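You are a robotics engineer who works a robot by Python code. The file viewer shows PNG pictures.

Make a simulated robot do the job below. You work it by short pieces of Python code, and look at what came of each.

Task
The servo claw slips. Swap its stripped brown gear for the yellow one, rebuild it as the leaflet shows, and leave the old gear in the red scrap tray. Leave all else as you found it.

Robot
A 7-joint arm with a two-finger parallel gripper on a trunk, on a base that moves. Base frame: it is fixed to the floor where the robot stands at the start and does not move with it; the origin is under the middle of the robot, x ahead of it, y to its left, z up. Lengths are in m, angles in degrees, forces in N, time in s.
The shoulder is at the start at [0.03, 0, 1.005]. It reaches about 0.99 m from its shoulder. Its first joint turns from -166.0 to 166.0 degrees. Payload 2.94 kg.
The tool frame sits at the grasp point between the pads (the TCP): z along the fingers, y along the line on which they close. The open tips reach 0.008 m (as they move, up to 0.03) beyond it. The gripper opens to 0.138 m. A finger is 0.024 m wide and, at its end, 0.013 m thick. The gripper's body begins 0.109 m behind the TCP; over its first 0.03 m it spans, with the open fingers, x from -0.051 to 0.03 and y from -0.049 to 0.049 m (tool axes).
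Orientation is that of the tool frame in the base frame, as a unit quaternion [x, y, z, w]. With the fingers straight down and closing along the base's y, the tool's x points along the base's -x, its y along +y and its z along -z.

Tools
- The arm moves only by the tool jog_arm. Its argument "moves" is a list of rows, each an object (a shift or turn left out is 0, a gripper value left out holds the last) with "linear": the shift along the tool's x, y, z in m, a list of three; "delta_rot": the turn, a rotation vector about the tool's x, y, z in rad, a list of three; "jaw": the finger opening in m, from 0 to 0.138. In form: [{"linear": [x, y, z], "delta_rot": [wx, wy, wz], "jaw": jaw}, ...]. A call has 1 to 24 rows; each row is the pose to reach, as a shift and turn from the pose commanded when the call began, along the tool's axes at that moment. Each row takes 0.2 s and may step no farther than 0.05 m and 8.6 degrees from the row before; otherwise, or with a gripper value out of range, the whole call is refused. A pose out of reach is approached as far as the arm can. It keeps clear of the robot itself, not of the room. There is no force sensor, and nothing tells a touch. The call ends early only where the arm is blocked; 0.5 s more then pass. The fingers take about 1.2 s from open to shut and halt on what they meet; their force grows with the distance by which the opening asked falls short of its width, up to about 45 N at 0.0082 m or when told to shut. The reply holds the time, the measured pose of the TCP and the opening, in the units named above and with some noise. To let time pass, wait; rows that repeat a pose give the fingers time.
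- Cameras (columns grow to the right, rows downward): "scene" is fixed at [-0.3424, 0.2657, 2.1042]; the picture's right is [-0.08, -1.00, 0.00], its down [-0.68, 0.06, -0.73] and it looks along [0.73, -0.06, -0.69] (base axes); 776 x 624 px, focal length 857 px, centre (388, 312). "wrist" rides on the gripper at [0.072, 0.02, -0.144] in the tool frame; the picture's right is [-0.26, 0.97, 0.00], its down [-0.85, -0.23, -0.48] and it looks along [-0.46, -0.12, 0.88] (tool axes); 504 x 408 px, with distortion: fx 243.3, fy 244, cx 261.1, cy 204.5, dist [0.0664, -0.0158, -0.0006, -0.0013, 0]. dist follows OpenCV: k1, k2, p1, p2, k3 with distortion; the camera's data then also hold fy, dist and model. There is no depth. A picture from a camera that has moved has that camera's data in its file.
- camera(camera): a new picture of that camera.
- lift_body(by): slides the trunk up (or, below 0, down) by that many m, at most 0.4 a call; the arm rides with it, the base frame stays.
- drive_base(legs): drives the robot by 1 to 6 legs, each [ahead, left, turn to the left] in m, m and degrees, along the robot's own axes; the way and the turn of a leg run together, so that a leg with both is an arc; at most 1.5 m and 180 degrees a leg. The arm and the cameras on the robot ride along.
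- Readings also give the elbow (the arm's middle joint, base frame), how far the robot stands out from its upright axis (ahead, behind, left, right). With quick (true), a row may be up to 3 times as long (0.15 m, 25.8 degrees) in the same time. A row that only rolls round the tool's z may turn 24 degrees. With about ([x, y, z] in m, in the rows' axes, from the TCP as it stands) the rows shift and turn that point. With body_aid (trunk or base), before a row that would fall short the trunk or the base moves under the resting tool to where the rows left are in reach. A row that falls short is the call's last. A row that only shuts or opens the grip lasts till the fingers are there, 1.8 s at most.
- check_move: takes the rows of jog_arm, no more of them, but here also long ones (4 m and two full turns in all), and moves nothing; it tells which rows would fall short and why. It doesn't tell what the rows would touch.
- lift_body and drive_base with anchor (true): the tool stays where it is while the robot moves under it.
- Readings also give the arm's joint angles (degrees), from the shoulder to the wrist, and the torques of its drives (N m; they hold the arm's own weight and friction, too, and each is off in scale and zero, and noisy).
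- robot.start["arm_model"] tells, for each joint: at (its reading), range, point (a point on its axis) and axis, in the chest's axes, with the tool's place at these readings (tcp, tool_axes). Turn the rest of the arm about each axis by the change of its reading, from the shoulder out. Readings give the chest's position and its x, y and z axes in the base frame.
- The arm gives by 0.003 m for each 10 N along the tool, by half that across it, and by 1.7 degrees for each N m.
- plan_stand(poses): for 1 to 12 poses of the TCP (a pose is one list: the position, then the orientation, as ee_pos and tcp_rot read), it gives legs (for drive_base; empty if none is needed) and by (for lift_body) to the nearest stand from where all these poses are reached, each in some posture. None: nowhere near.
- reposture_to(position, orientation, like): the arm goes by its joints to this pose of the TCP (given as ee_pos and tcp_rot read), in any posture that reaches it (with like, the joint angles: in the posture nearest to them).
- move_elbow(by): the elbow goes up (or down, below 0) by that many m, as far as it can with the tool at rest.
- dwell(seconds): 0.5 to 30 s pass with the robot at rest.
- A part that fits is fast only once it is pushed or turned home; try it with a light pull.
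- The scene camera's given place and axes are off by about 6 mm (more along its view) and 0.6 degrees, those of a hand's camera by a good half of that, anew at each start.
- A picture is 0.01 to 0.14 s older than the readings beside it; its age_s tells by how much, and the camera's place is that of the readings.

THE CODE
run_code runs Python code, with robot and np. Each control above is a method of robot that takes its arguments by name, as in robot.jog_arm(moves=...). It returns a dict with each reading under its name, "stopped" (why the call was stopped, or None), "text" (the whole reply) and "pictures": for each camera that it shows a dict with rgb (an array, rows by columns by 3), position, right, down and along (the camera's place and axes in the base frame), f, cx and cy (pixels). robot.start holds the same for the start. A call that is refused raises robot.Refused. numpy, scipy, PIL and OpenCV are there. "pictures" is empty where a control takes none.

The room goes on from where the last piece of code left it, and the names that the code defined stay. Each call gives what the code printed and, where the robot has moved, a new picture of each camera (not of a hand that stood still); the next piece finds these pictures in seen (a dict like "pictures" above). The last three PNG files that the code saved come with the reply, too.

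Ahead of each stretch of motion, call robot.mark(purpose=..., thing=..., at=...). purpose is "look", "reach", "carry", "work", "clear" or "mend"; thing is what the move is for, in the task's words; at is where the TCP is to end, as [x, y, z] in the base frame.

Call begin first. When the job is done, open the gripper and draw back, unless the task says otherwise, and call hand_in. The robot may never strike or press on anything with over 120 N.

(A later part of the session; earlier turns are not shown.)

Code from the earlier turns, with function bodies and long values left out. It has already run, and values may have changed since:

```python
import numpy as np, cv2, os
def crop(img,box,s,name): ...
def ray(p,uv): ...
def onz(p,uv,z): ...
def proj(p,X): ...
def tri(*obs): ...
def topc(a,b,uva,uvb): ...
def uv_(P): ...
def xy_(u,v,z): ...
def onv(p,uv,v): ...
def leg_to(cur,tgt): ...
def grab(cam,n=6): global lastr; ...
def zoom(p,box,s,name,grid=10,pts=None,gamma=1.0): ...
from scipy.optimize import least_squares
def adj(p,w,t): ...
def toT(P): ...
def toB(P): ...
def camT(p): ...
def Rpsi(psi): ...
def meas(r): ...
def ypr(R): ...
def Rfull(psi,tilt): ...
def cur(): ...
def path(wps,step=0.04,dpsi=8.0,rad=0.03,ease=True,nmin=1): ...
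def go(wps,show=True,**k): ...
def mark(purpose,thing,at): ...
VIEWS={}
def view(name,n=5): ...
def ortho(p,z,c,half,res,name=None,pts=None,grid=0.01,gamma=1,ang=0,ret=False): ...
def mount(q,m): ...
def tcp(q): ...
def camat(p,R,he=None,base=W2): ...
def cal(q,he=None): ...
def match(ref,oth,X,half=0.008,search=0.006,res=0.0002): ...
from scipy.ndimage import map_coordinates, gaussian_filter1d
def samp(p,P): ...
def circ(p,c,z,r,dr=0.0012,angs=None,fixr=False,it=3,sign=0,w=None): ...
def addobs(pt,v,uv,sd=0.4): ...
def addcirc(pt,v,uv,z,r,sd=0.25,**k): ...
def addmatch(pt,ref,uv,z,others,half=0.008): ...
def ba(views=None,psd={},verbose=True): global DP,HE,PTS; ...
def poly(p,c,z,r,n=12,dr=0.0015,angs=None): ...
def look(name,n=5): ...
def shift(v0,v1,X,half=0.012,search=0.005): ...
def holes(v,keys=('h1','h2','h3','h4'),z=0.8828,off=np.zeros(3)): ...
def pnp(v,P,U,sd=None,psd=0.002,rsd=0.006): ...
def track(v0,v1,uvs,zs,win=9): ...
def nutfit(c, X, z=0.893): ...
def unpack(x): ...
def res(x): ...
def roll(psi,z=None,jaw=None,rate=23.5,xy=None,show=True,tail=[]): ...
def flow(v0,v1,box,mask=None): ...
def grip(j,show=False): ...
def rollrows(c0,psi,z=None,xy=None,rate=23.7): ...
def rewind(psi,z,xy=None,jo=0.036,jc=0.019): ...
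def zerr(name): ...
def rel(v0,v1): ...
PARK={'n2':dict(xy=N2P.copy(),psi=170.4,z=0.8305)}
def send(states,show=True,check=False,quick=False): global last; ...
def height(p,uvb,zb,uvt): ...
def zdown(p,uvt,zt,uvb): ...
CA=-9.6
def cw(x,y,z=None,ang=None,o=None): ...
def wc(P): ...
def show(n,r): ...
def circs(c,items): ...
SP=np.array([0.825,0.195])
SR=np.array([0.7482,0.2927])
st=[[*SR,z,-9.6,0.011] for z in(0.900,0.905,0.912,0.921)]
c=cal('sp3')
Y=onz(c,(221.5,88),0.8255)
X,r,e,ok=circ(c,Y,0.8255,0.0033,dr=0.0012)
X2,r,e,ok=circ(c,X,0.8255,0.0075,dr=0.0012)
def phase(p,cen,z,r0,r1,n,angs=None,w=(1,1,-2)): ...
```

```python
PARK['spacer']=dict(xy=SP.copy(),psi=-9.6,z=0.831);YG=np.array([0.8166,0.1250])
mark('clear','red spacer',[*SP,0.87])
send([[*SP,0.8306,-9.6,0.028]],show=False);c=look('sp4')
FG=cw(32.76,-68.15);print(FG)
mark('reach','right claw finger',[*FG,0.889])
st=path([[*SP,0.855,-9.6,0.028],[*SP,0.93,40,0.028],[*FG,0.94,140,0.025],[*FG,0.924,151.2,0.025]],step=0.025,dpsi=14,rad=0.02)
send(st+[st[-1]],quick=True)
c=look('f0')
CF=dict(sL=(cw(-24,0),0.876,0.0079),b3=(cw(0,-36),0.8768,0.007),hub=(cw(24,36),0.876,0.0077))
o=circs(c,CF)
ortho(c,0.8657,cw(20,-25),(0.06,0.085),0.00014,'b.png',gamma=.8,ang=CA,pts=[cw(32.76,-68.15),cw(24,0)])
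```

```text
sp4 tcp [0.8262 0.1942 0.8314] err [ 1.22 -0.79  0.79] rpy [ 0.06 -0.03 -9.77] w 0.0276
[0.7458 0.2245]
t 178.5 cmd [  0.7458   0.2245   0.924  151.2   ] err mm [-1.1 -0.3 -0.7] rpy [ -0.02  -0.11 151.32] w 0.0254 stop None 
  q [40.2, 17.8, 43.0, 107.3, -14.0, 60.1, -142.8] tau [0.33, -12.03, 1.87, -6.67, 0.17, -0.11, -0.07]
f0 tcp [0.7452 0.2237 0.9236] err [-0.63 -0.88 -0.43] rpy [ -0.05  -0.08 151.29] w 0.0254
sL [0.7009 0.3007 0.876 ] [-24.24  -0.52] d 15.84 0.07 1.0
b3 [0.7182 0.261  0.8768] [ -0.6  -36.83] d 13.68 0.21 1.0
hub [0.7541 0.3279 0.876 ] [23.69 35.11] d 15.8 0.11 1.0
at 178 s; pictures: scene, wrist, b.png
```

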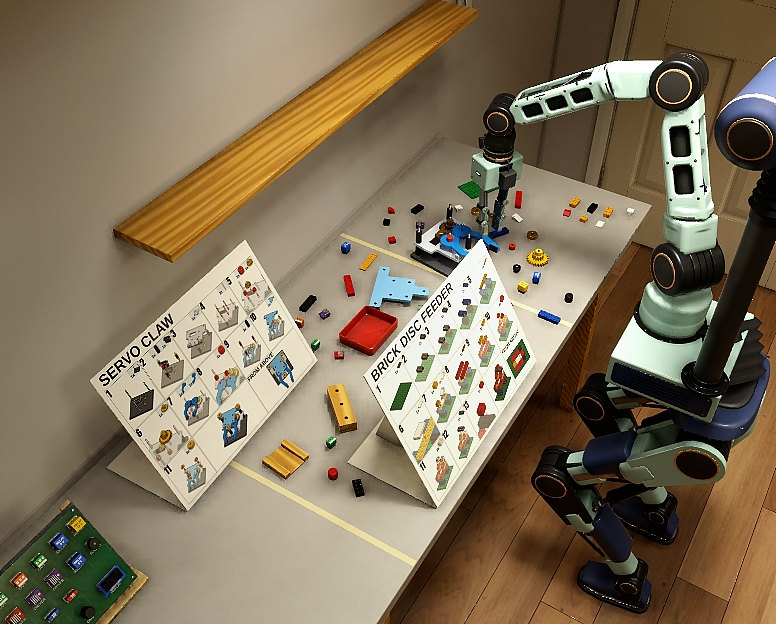

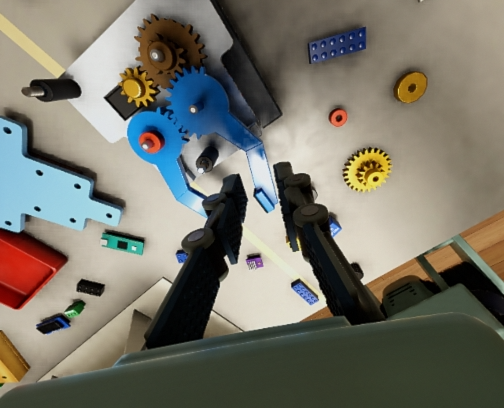

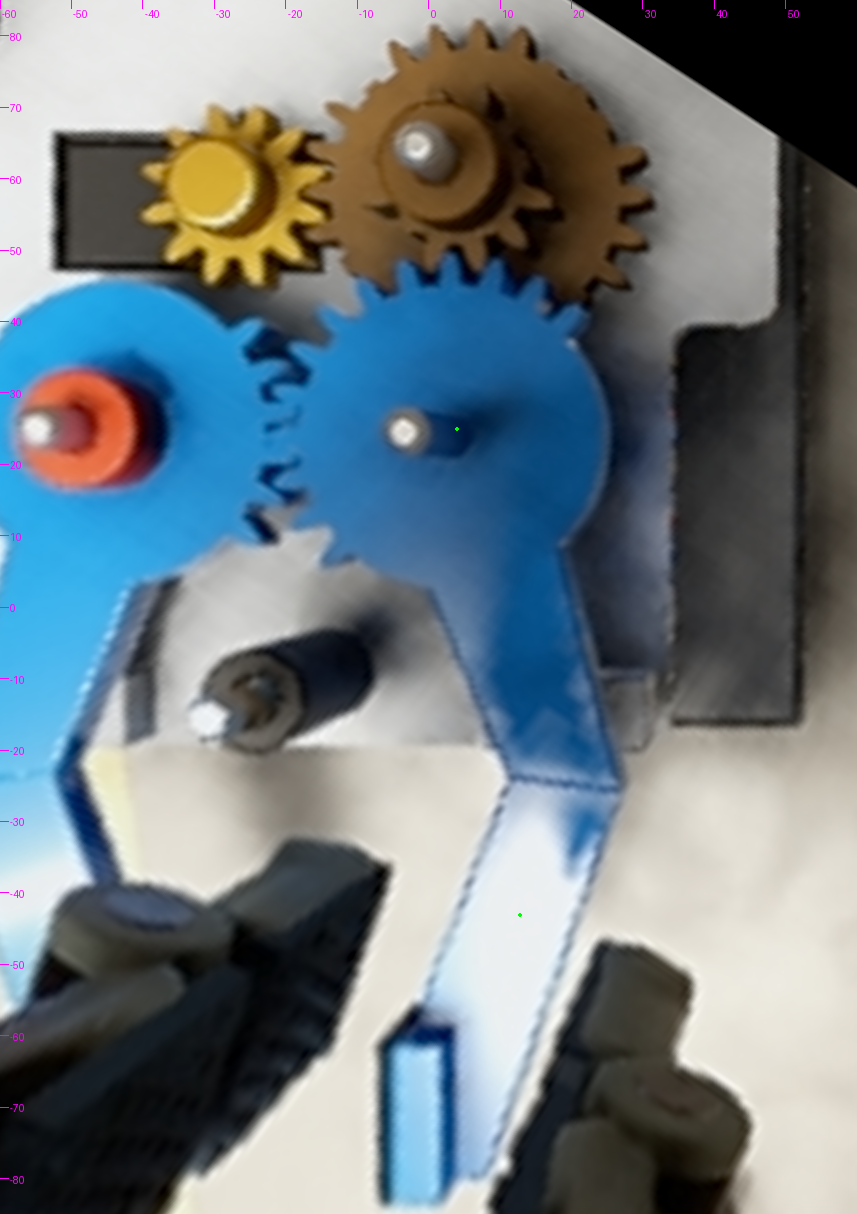

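```python
FG=np.array([0.7457,0.2243])
send([[*FG,z,151.2,0.025] for z in(0.918,0.906,0.895,0.8893,0.8893)])
c=look('f1');o=circs(c,CF)
def edge(p,A,B,z,dr=0.0015,n=25):
    A=np.array(A[:2]);B=np.array(B[:2]);t=(B-A)/np.linalg.norm(B-A);nn=np.array([-t[1],t[0]]);rs=np.arange(-dr,dr,0.00005);S=np.linspace(0,1,n)
    P=(A+S[:,None,None]*(B-A)+rs[None,:,None]*nn).reshape(-1,2);I=samp(p,np.c_[P,np.full(len(P),z)]).reshape(n,len(rs),3)
    g=np.linalg.norm(gaussian_filter1d(I,3,axis=1,order=1,mode='nearest'),axis=2);o=rs[g.argmax(1)]
    x=least_squares(lambda x:x[0]+x[1]*(S-.5)-o,[0,0],loss='cauchy',f_scale=1e-4,x_scale=1e-3).x
    return (A+B)/2+x[0]*nn,np.degrees(np.arctan2(t[1],t[0])+x[1]/np.linalg.norm(B-A))
zoom(c,(190,110,330,240),8,'c.png',10,gamma=.8)
p,R=tcp(VIEWS['f1'])
ortho(c,0.8657,p,(0.06,0.085),0.00014,'b.png',gamma=.8,ang=151.2-180,pts=[p])
```

```text
t 179.6 cmd [  0.7457   0.2243   0.8893 151.2   ] err mm [-0.5 -0.7  0.6] rpy [ -0.14  -0.09 151.32] w 0.0254 stop None 
  q [38.7, 20.6, 41.6, 109.9, -16.6, 55.3, -140.5] tau [-0.22, -11.69, 1.78, -6.77, -0.02, -0.08, -0.04]
f1 tcp [0.7454 0.2233 0.8898] err [-0.34 -1.02  0.54] rpy [ -0.15  -0.07 151.14] w 0.0254
sL [0.7017 0.3004 0.876 ] [-23.41  -0.67] d 15.84 0.07 1.0
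b3 [0.7196 0.2611 0.8768] [  0.76 -36.53] d 14.14 0.1 1.0
hub [0.7549 0.3274 0.876 ] [24.51 34.74] d 15.55 0.09 1.0
at 180 s; pictures: scene, wrist, c.png, b.png
```

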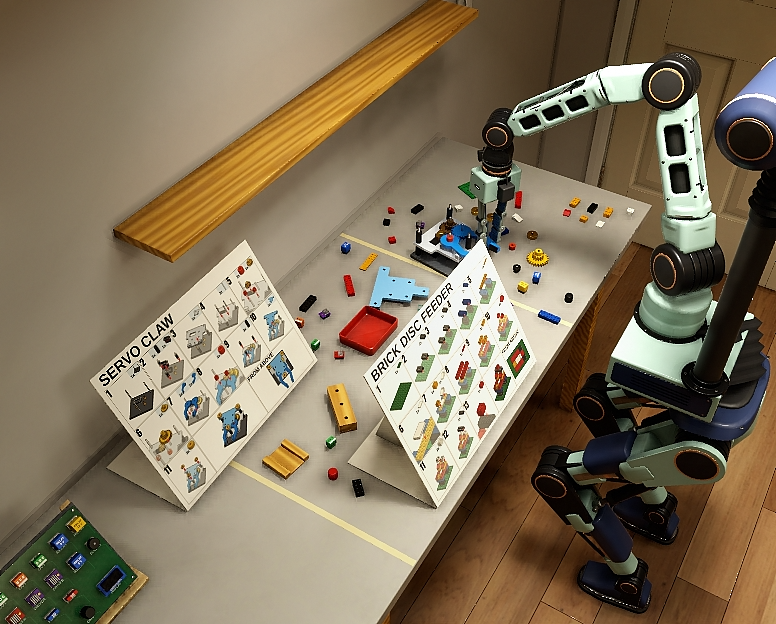

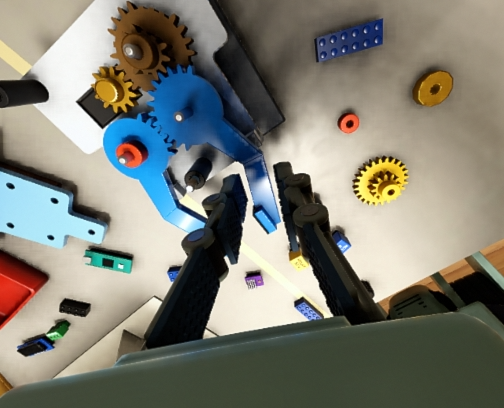

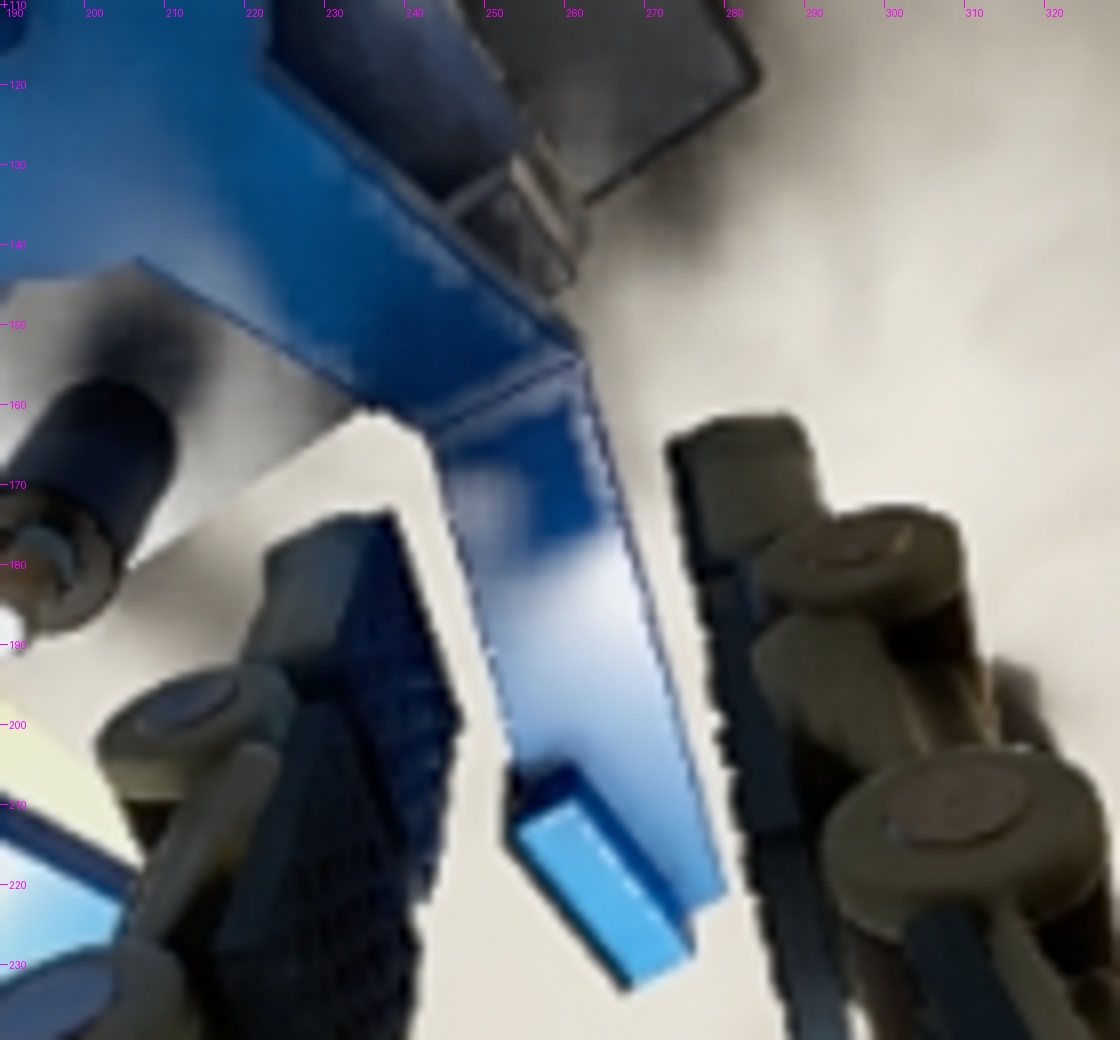

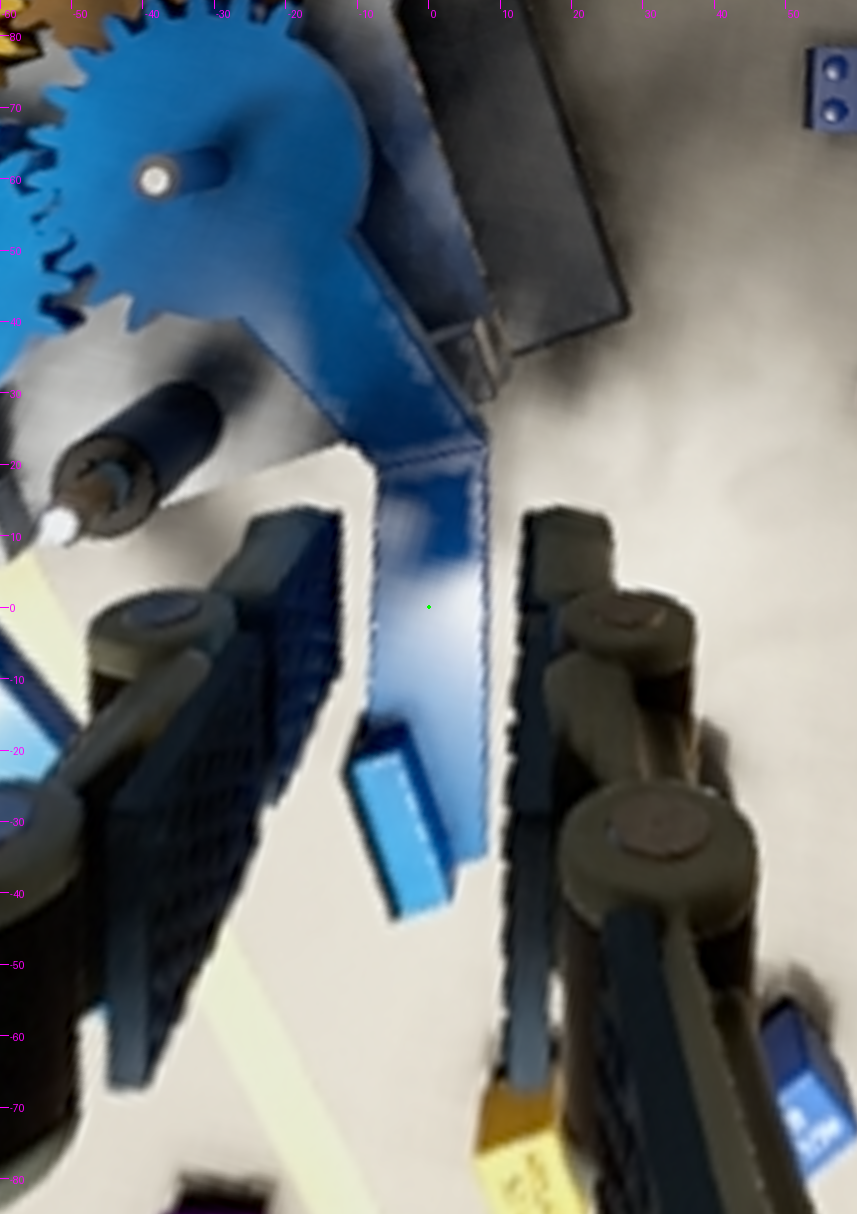

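```python
send([[*FG,0.8893,151.2,0.008]])
c=look('fin0',8);o=circs(c,CF)
print('finger',flow('f1','fin0',(150,60,225,110)),'left',flow('f1','fin0',(102,120,150,180)),'gear',flow('f1','fin0',(110,5,195,50)),'mid',flow('f1','fin0',(75,90,105,130)),'tip',flow('f1','fin0',(255,205,270,234)))
zoom(c,(70,0,300,240),5.5,'c.png',10,gamma=.8)
```

```text
t 180.4 cmd [  0.7457   0.2243   0.8893 151.2   ] err mm [-0.4 -0.5  0.5] rpy [ -0.22   0.05 151.32] w 0.0165 stop None 
  q [38.7, 20.7, 41.6, 109.9, -16.6, 55.3, -140.4] tau [0.06, -12.16, 2.27, -6.38, 0.13, -0.03, -0.11]
fin0 tcp [0.7455 0.2235 0.8897] err [-0.19 -0.83  0.42] rpy [ -0.16  -0.06 151.07] w 0.0165
sL [0.7013 0.3004 0.876 ] [-23.85  -0.81] d 15.84 0.05 1.0
b3 [0.7193 0.261  0.8768] [  0.47 -36.62] d 14.19 0.2 1.0
hub [0.7546 0.3274 0.876 ] [24.29 34.7 ] d 15.5 0.12 1.0
finger [-0.51   1.035] left [-0.263  1.083] gear [-0.191  1.023] mid [-0.068  0.729] tip [0.202 0.401]
at 180 s; pictures: scene, wrist, c.png
```

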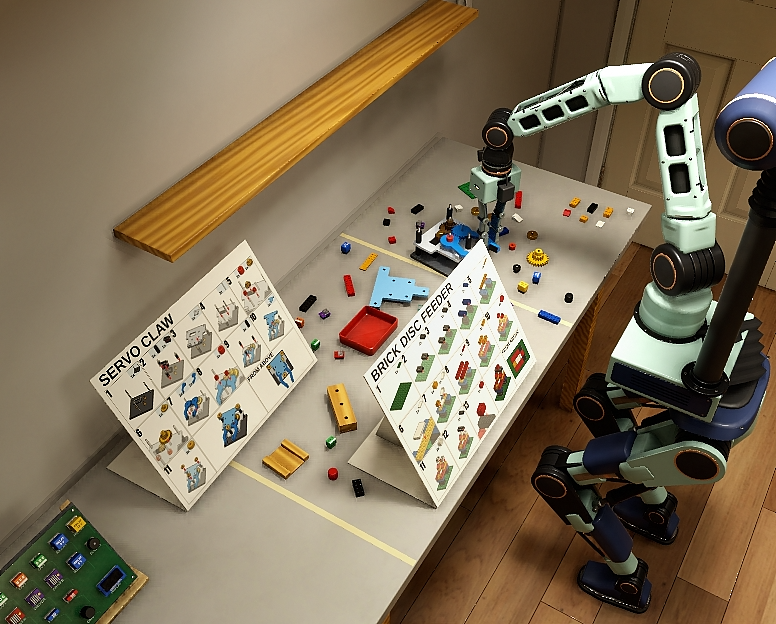

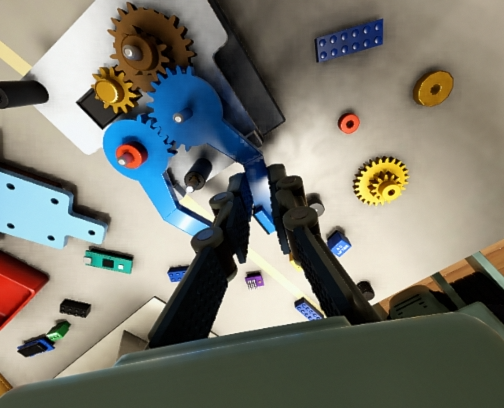

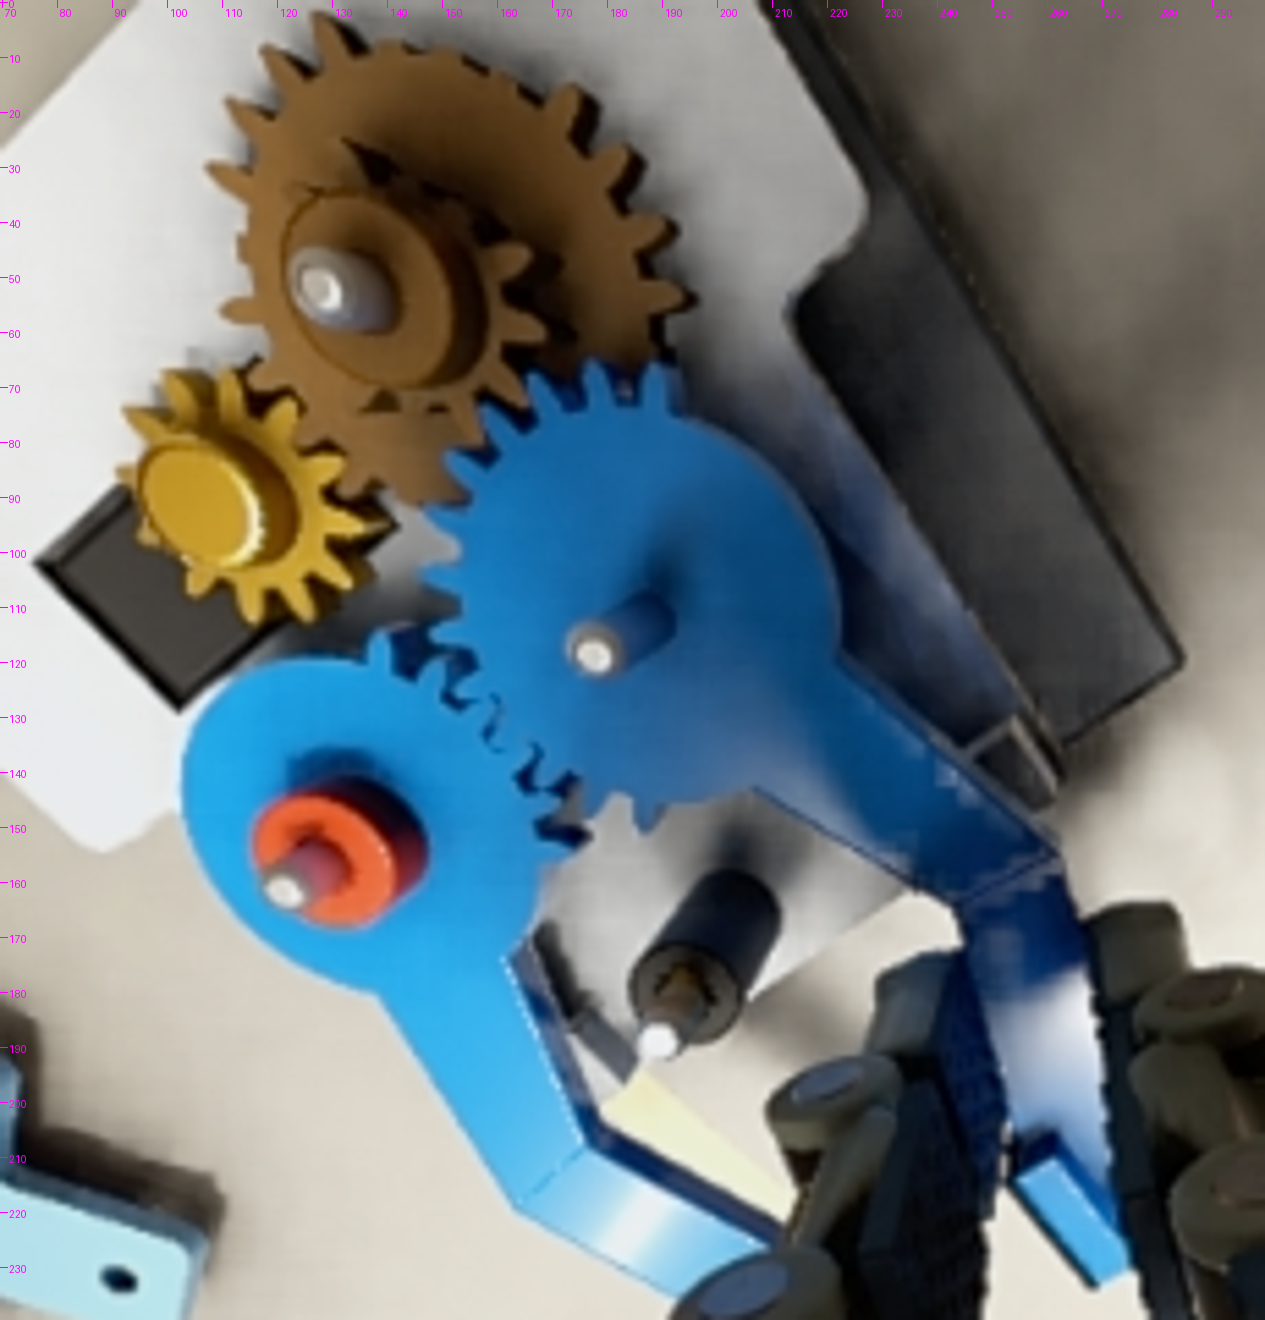

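```python
FP=np.array([0.925,0.075])
mark('carry','right claw finger',[*FP,0.8295])
FG2=FG+[-0.0001,-0.0003]
send([[*FG2,z,151.2,0.008] for z in(0.891,0.894,0.898,0.903,0.909,0.915,0.920,0.922)])
c=look('fin1',8);o=circs(c,CF)
print('finger in hand',flow('fin0','fin1',(195,70,225,125)),flow('fin0','fin1',(255,205,270,234)))
zoom(c,(70,0,300,240),5.5,'c.png',10,gamma=.8)
```

```text
t 182.5 cmd [  0.7456   0.224    0.922  151.2   ] err mm [-0.5  1.1 -1.8] rpy [ -0.14  -0.09 151.44] w 0.0165 stop None 
  q [39.8, 18.0, 42.7, 107.3, -14.1, 59.8, -142.5] tau [0.71, -12.0, 1.98, -6.88, 0.13, 0.09, -0.13]
fin1 tcp [0.744  0.2253 0.9215] err [-1.61  1.35 -0.5 ] rpy [ -0.17  -0.05 151.28] w 0.0165
sL [0.7003 0.3018 0.876 ] [-25.03   0.46] d 15.73 0.06 1.0
b3 [0.7176 0.2622 0.8768] [ -1.4 -35.7] d 13.79 0.23 1.0
hub [0.7537 0.3292 0.876 ] [23.02 36.32] d 15.76 0.12 1.0
finger in hand [-1.992 -1.177] [ 0.015 -0.004]
at 182 s; pictures: scene, wrist, c.png
```

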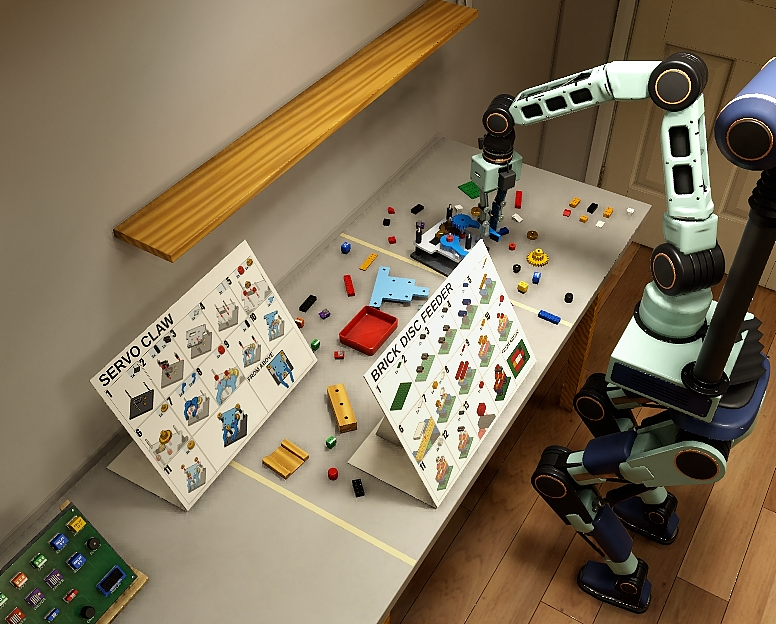

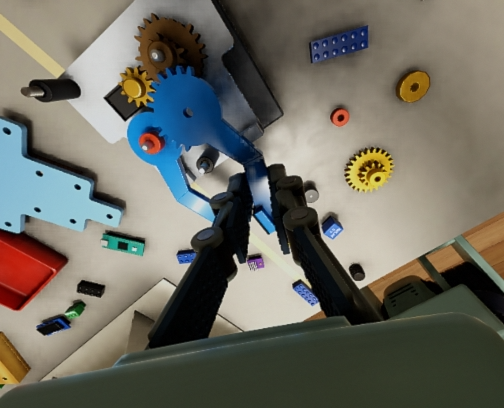

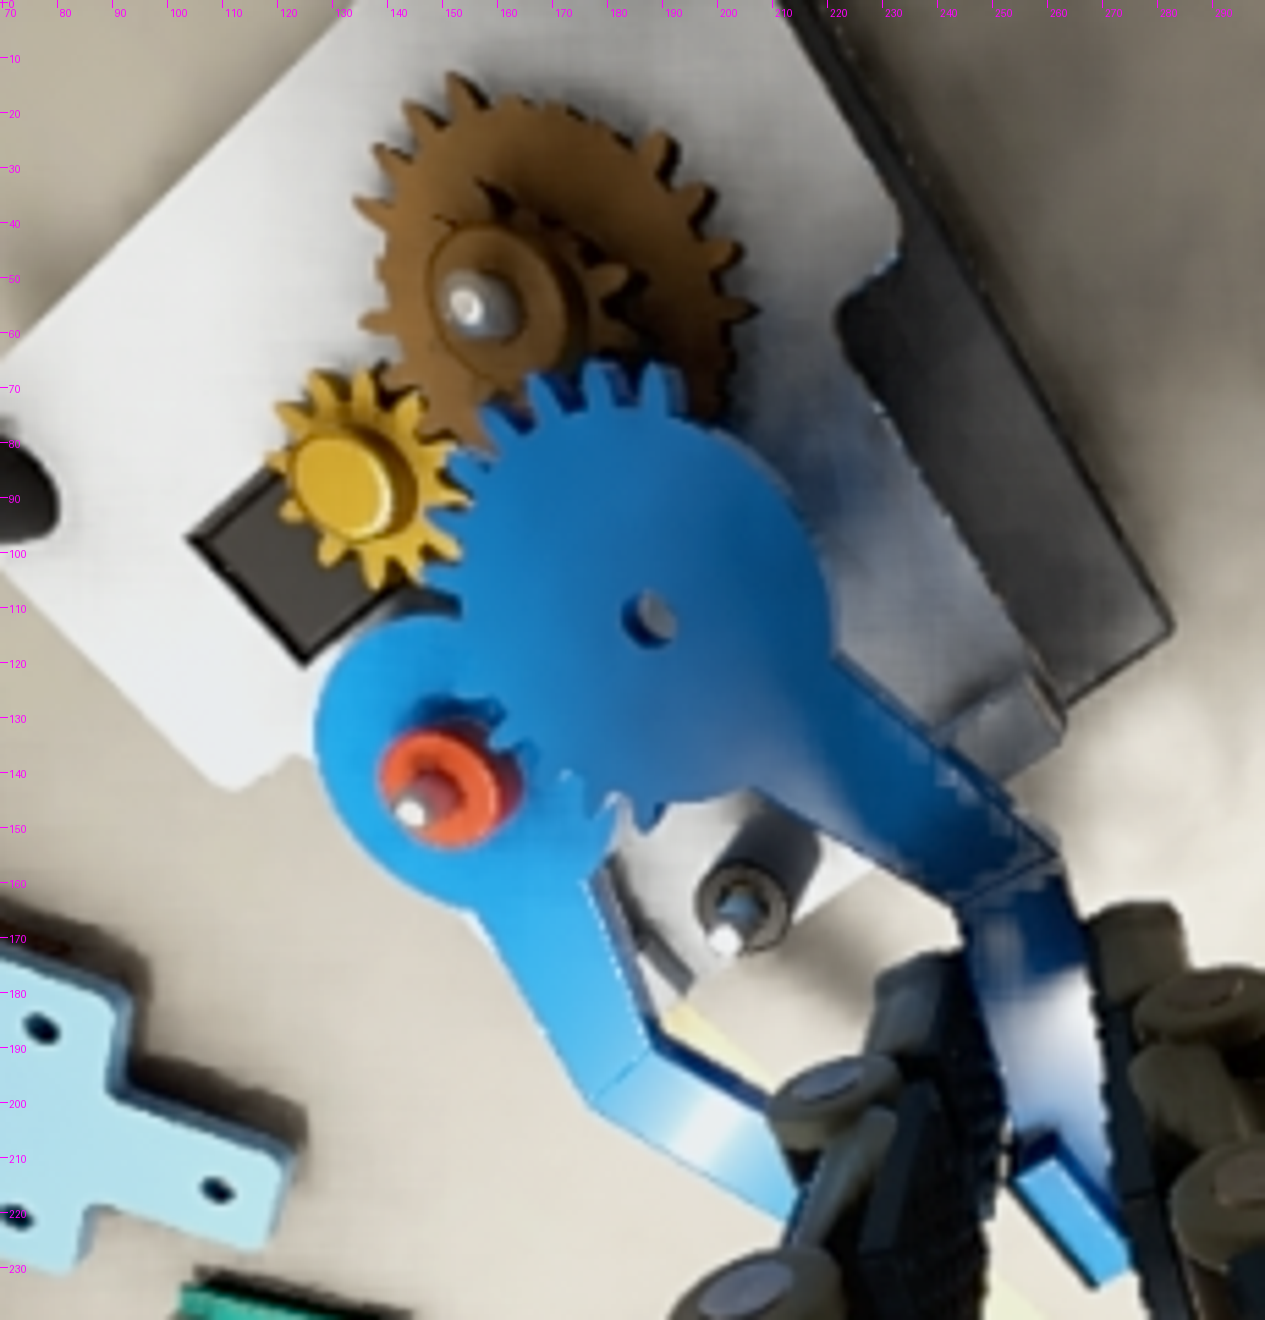

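```python
FP=np.array([0.915,0.060])
mark('carry','right claw finger',[*FP,0.8295])
go([[*FG2,0.94],[0.89,0.085,0.925,124],[*FP,0.88,120],[*FP,0.842],[*FP,0.836]],step=0.03,rad=0.025,show=False)
send([[*FP,z,120,0.008] for z in(0.832,0.8297)])
print(zerr('fin2'));c=cal('fin2')
print('in hand',flow('fin1','fin2',(180,104,196,120)),flow('fin1','fin2',(255,205,270,234)))
zoom(c,(120,40,320,250),5.5,'c.png',10,gamma=.8)
```

```text
t 185.9 cmd [  0.915    0.06     0.8297 120.    ] err mm [-0.1 -0.8  1. ] rpy [ -0.11  -0.01 120.3 ] w 0.0165 stop None 
  q [60.4, 10.0, 25.7, 132.4, -6.8, 38.6, -149.7] tau [0.69, -9.24, 0.76, -4.38, 0.08, -0.08, -0.13]
fin2 tcp [0.9141 0.0582 0.8311] err [-0.92 -1.78  1.37] rpy [  0.01  -0.17 120.03] w 0.0165
1.1855769517575832
in hand [-0.417 -0.102] [ 0.003 -0.045]
at 186 s; pictures: scene, wrist, c.png
```

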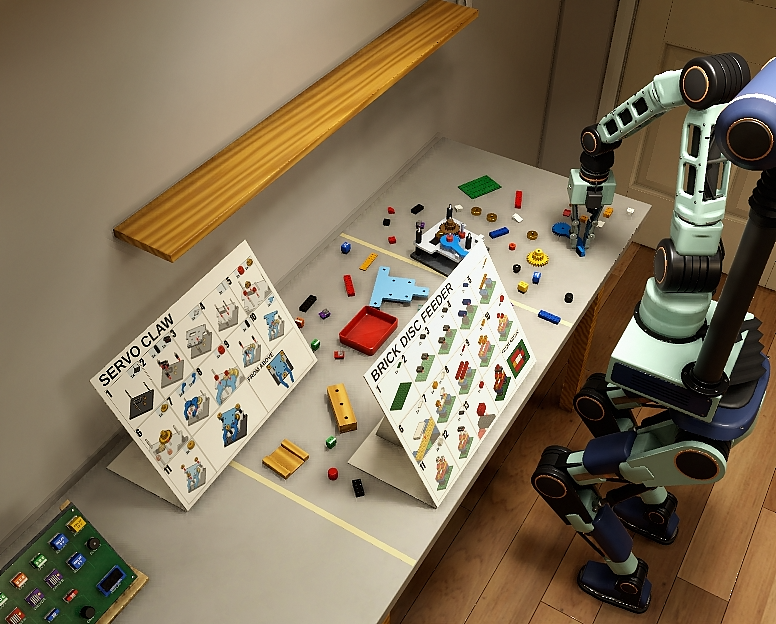

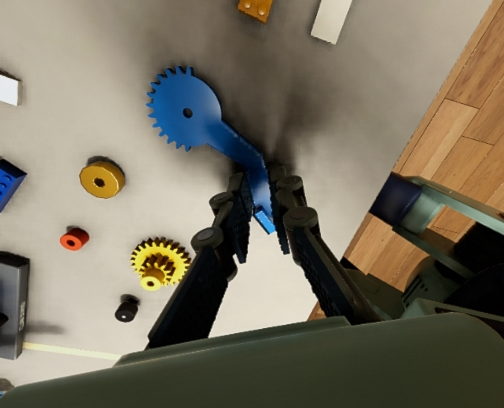

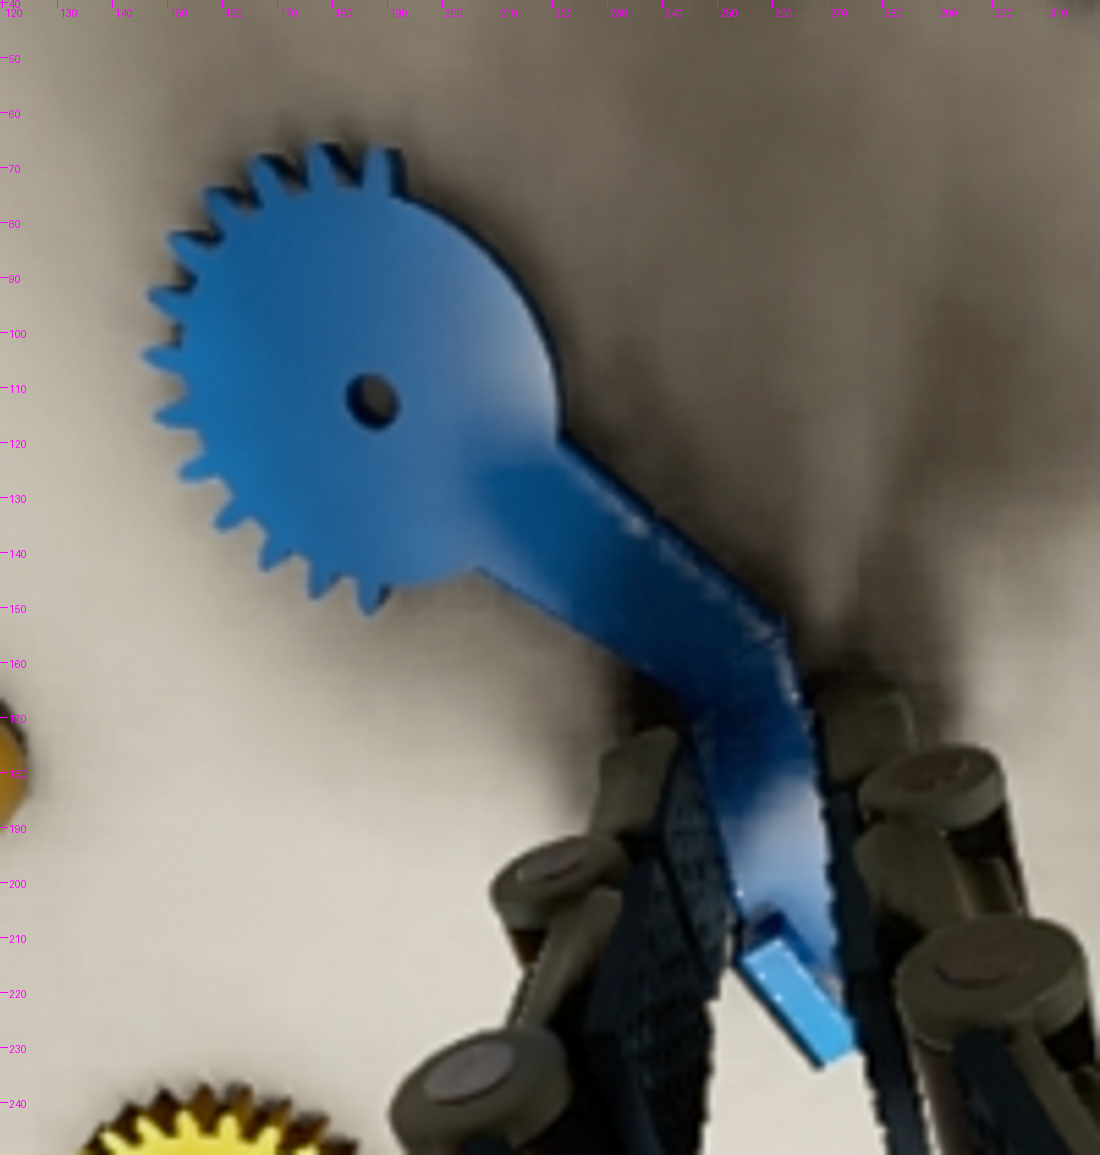

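```python
PARK['finger']=dict(xy=FP.copy(),psi=120,z=0.8305)
mark('clear','right claw finger',[*FP,0.87])
send([[*FP,0.8302,120,0.028]],show=False);c=look('fin3')
print('moved on release',flow('fin2','fin3',(140,60,200,155)),flow('fin2','fin3',(255,205,270,234)),'table',flow('fin2','fin3',(78,158,128,202)))
GB=cw(23.9,35.6);print(GB)
mark('reach','stripped brown gear',[*GB,0.8978])
st=path([[*FP,0.862,120,0.028],[0.90,0.085,0.94,85,0.028],[*GB,0.95,-42,0.027],[*GB,0.925,-54.6,0.027]],step=0.03,dpsi=14,rad=0.03)
send(st+[st[-1]],quick=True)
c=look('g0');o=circs(c,CF)
zoom(c,(170,70,370,260),6.5,'c.png',10,gamma=.8)
```

```text
fin3 tcp [0.916  0.0599 0.8299] err [ 1.01 -0.08 -0.34] rpy [ -0.06  -0.11 120.04] w 0.0274
moved on release [-0.102  1.741] [0.203 1.677] table [-0.188  1.773]
[0.7544 0.3283]
t 190.4 cmd [  0.7544   0.3283   0.925  -54.6   ] err mm [ 0.  -1.  -0.6] rpy [  0.    -0.11 -54.55] w 0.0274 stop None 
  q [17.6, 30.6, 19.5, 83.7, -10.6, 67.6, 58.4] tau [0.47, -17.09, 1.89, -7.48, 0.19, 0.11, -0.13]
g0 tcp [0.754  0.3291 0.9235] err [-0.37  0.75 -1.49] rpy [ -0.01  -0.05 -54.87] w 0.0274
sL [0.7011 0.3027 0.876 ] [-24.35   1.51] d 15.37 0.13 1.0
b3 [0.719  0.2634 0.8768] [ -0.17 -34.29] d 13.43 0.11 1.0
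hub [0.7542 0.3299 0.876 ] [23.48 37.12] d 15.5 0.06 1.0
at 190 s; pictures: scene, wrist, c.png
```

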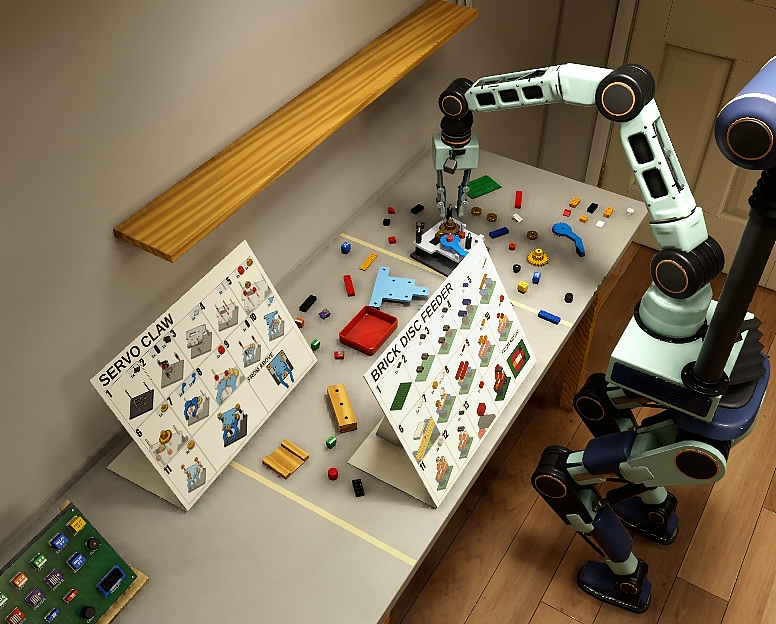

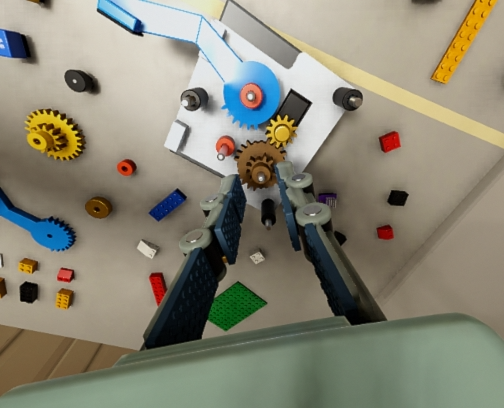

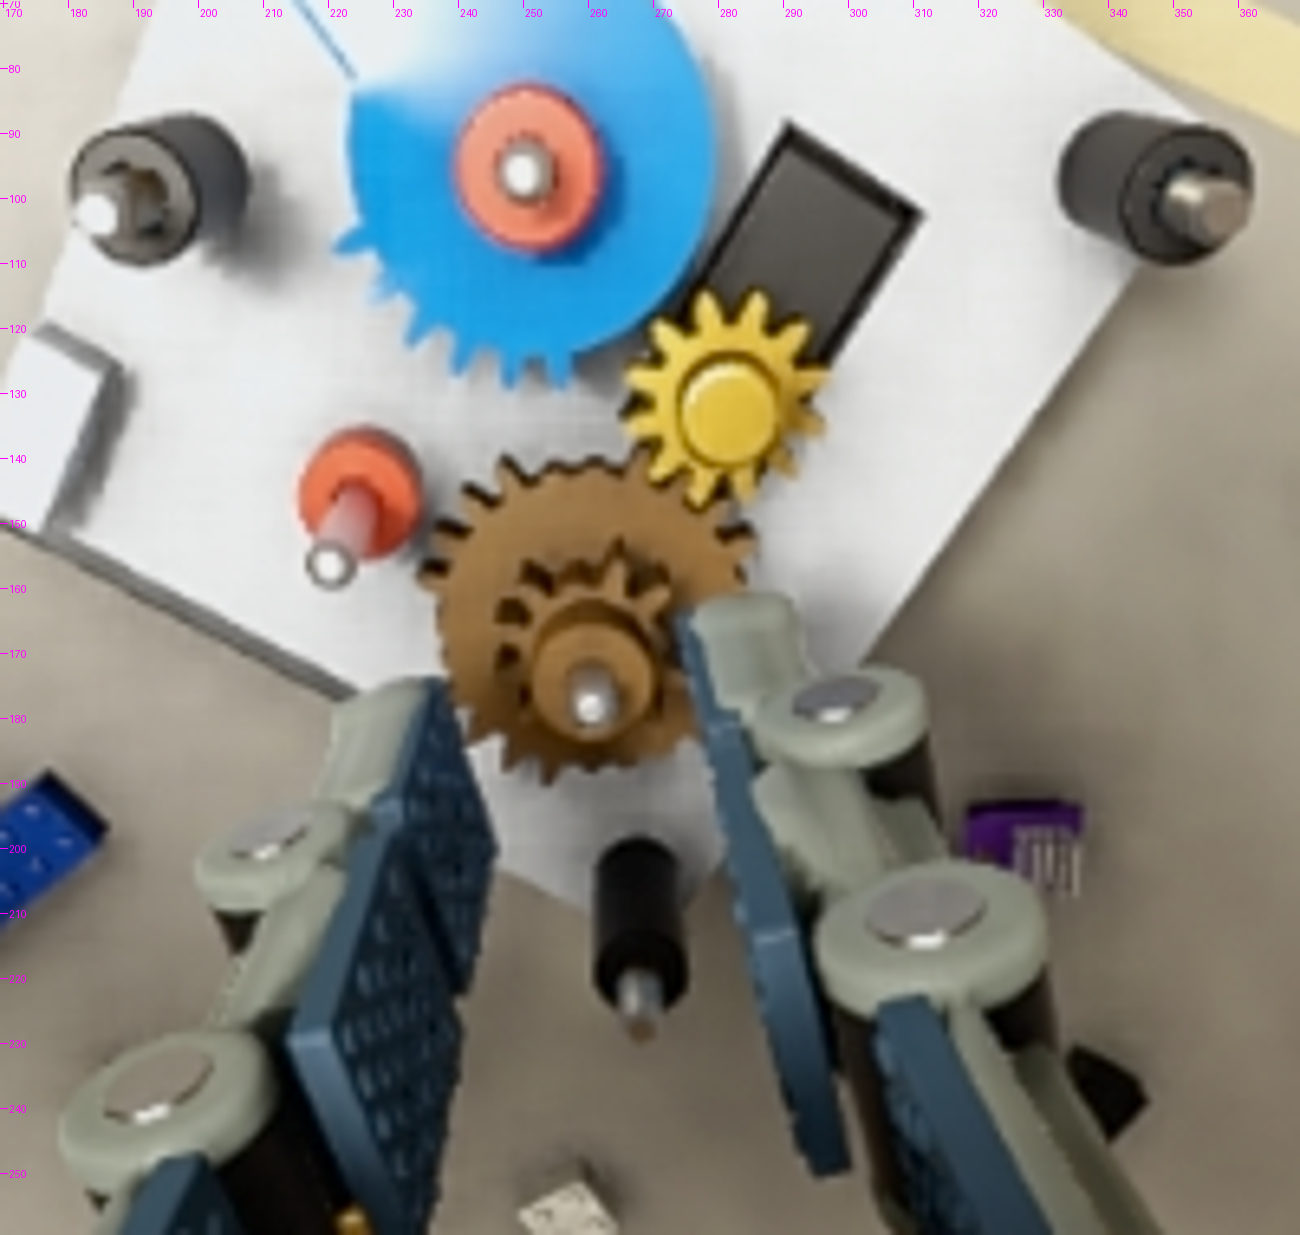

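```python
GB=np.array([0.7545,0.3287])
send([[*GB,0.917,-54.6,0.027],[*GB,0.905,-54.6,0.026],[*GB,0.898,-54.6,0.025],[*GB,0.898,-54.6,0.010]])
c=look('gear0',8)
CF2=dict(sL=(cw(-24,0),0.876,0.0079),b3=(cw(0,-36),0.8768,0.007),sB=(cw(24,0),0.8575,0.0079),b1=(cw(-58,63.5),0.8768,0.007),pin=(cw(-12,36),0.866,0.006))
o=circs(c,CF2)
zoom(c,(170,70,370,260),6.5,'c.png',10,gamma=.8)
```

```text
t 191.8 cmd [  0.7545   0.3287   0.898  -54.6   ] err mm [ 0.3 -0.1  0.9] rpy [ -0.11  -0.23 -54.55] w 0.016 stop None 
  q [17.3, 32.2, 18.8, 85.7, -11.0, 64.2, 58.6] tau [0.13, -17.16, 1.56, -7.11, 0.07, 0.07, -0.07]
gear0 tcp [0.7545 0.3283 0.8976] err [ 0.03 -0.38 -0.39] rpy [ -0.11  -0.15 -54.83] w 0.016
sL [0.7008 0.3015 0.876 ] [-24.43   0.19] d 15.49 0.15 1.0
b3 [0.7188 0.2619 0.8768] [ -0.11 -35.86] d 13.47 0.1 1.0
sB [0.7483 0.2931 0.8575] [23.75 -0.14] d 15.54 0.1 1.0
b1 [0.6787 0.3706 0.8768] [-57.83  64.62] d 14.08 0.13 1.0
pin [0.7187 0.334  0.866 ] [-12.27  35.24] d 11.73 0.09 1.0
at 192 s; pictures: scene, wrist, c.png
```

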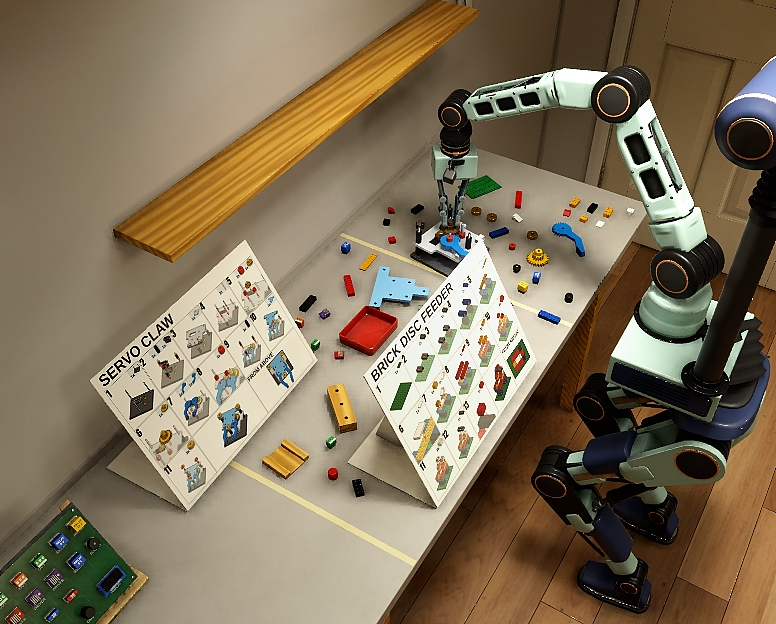

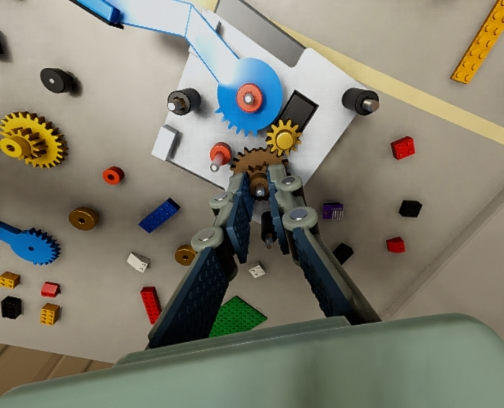

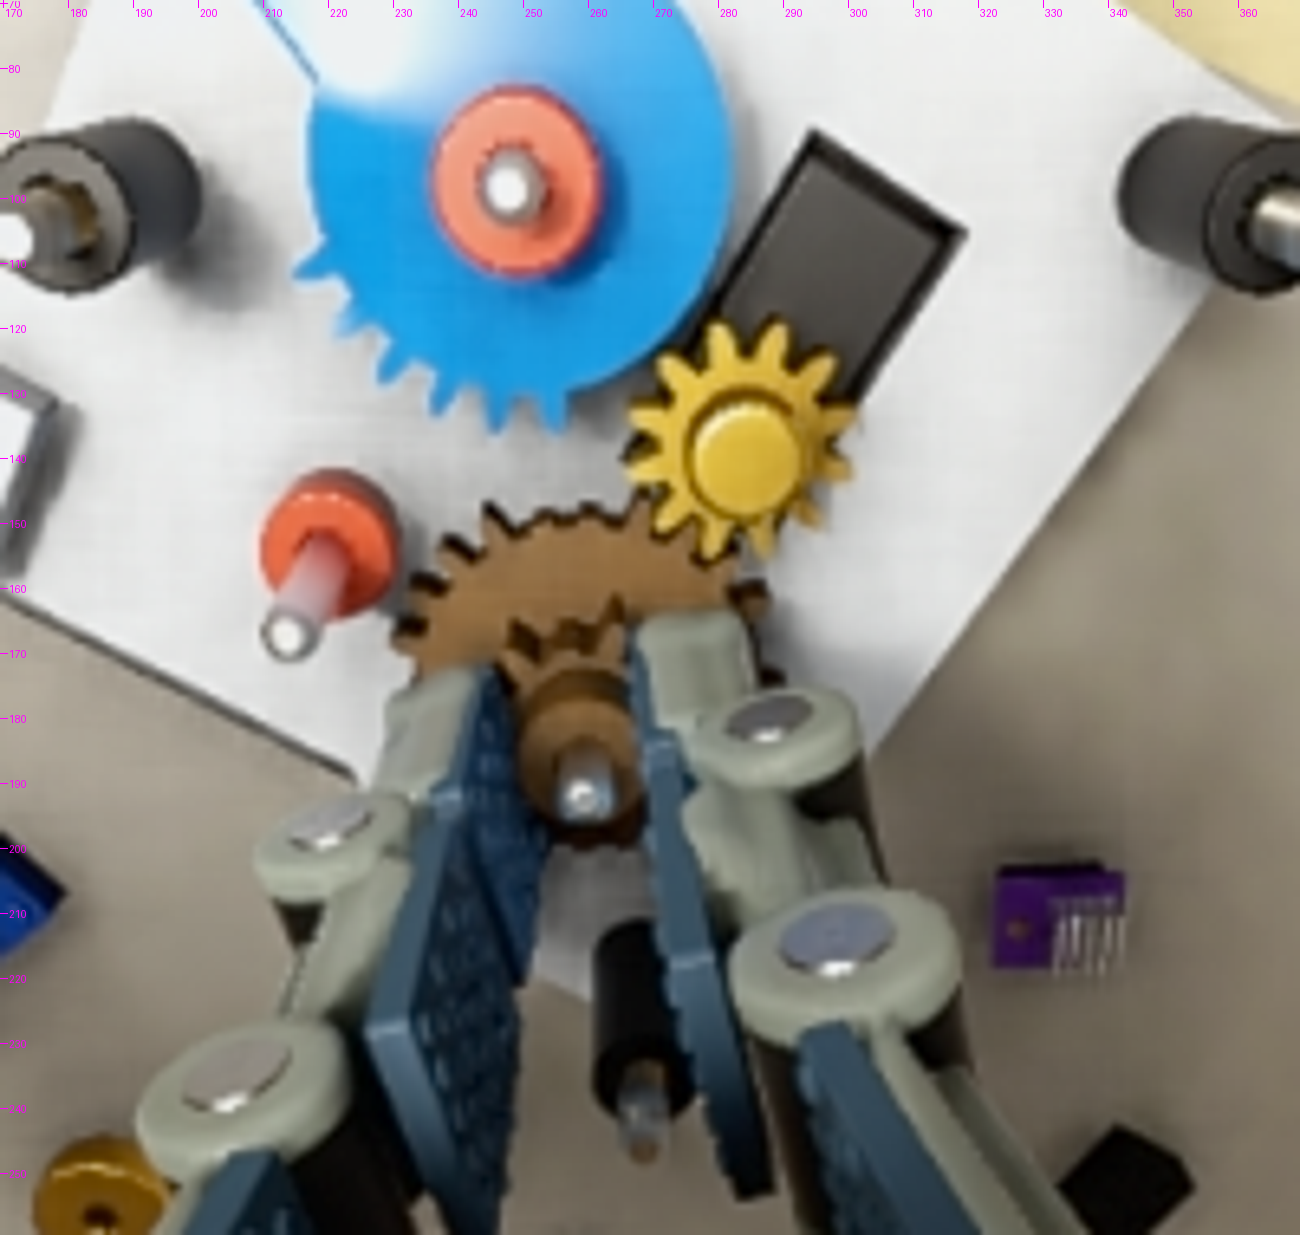

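```python
TR=np.array([0.399,0.333])
mark('carry','stripped brown gear',[*TR,0.851])
GB2=GB+[0,-0.0002]
send([[*GB2,z,-54.6,0.010] for z in(0.900,0.904,0.910,0.918,0.926,0.934,0.940)])
c=look('gear1',8);o=circs(c,CF2)
zoom(c,(170,70,370,260),6.5,'c.png',10,gamma=.8)
zoom(grab('scene'),(400,180,510,280),10,'b.png',10)
```

```text
t 193.6 cmd [  0.7545   0.3285   0.94   -54.6   ] err mm [ 0.1 -1.2 -2.2] rpy [ -0.11  -0.23 -54.55] w 0.016 stop None 
  q [17.3, 29.8, 18.9, 82.3, -9.9, 69.7, 57.7] tau [-0.17, -16.87, 1.23, -7.39, -0.03, -0.05, -0.07]
gear1 tcp [0.754  0.3279 0.9394] err [-0.49 -0.59 -0.64] rpy [ -0.07  -0.14 -54.71] w 0.016
sL [0.7004 0.3014 0.876 ] [-24.84   0.07] d 15.44 0.16 1.0
b3 [0.7185 0.262  0.8768] [ -0.44 -35.74] d 13.45 0.1 1.0
sB [0.7481 0.2932 0.8575] [23.54 -0.07] d 15.66 0.11 1.0
b1 [0.6782 0.3704 0.8768] [-58.25  64.37] d 14.12 0.1 1.0
pin [0.7182 0.3342 0.866 ] [-12.74  35.36] d 11.76 0.09 1.0
at 194 s; pictures: scene, wrist, c.png, b.png
```

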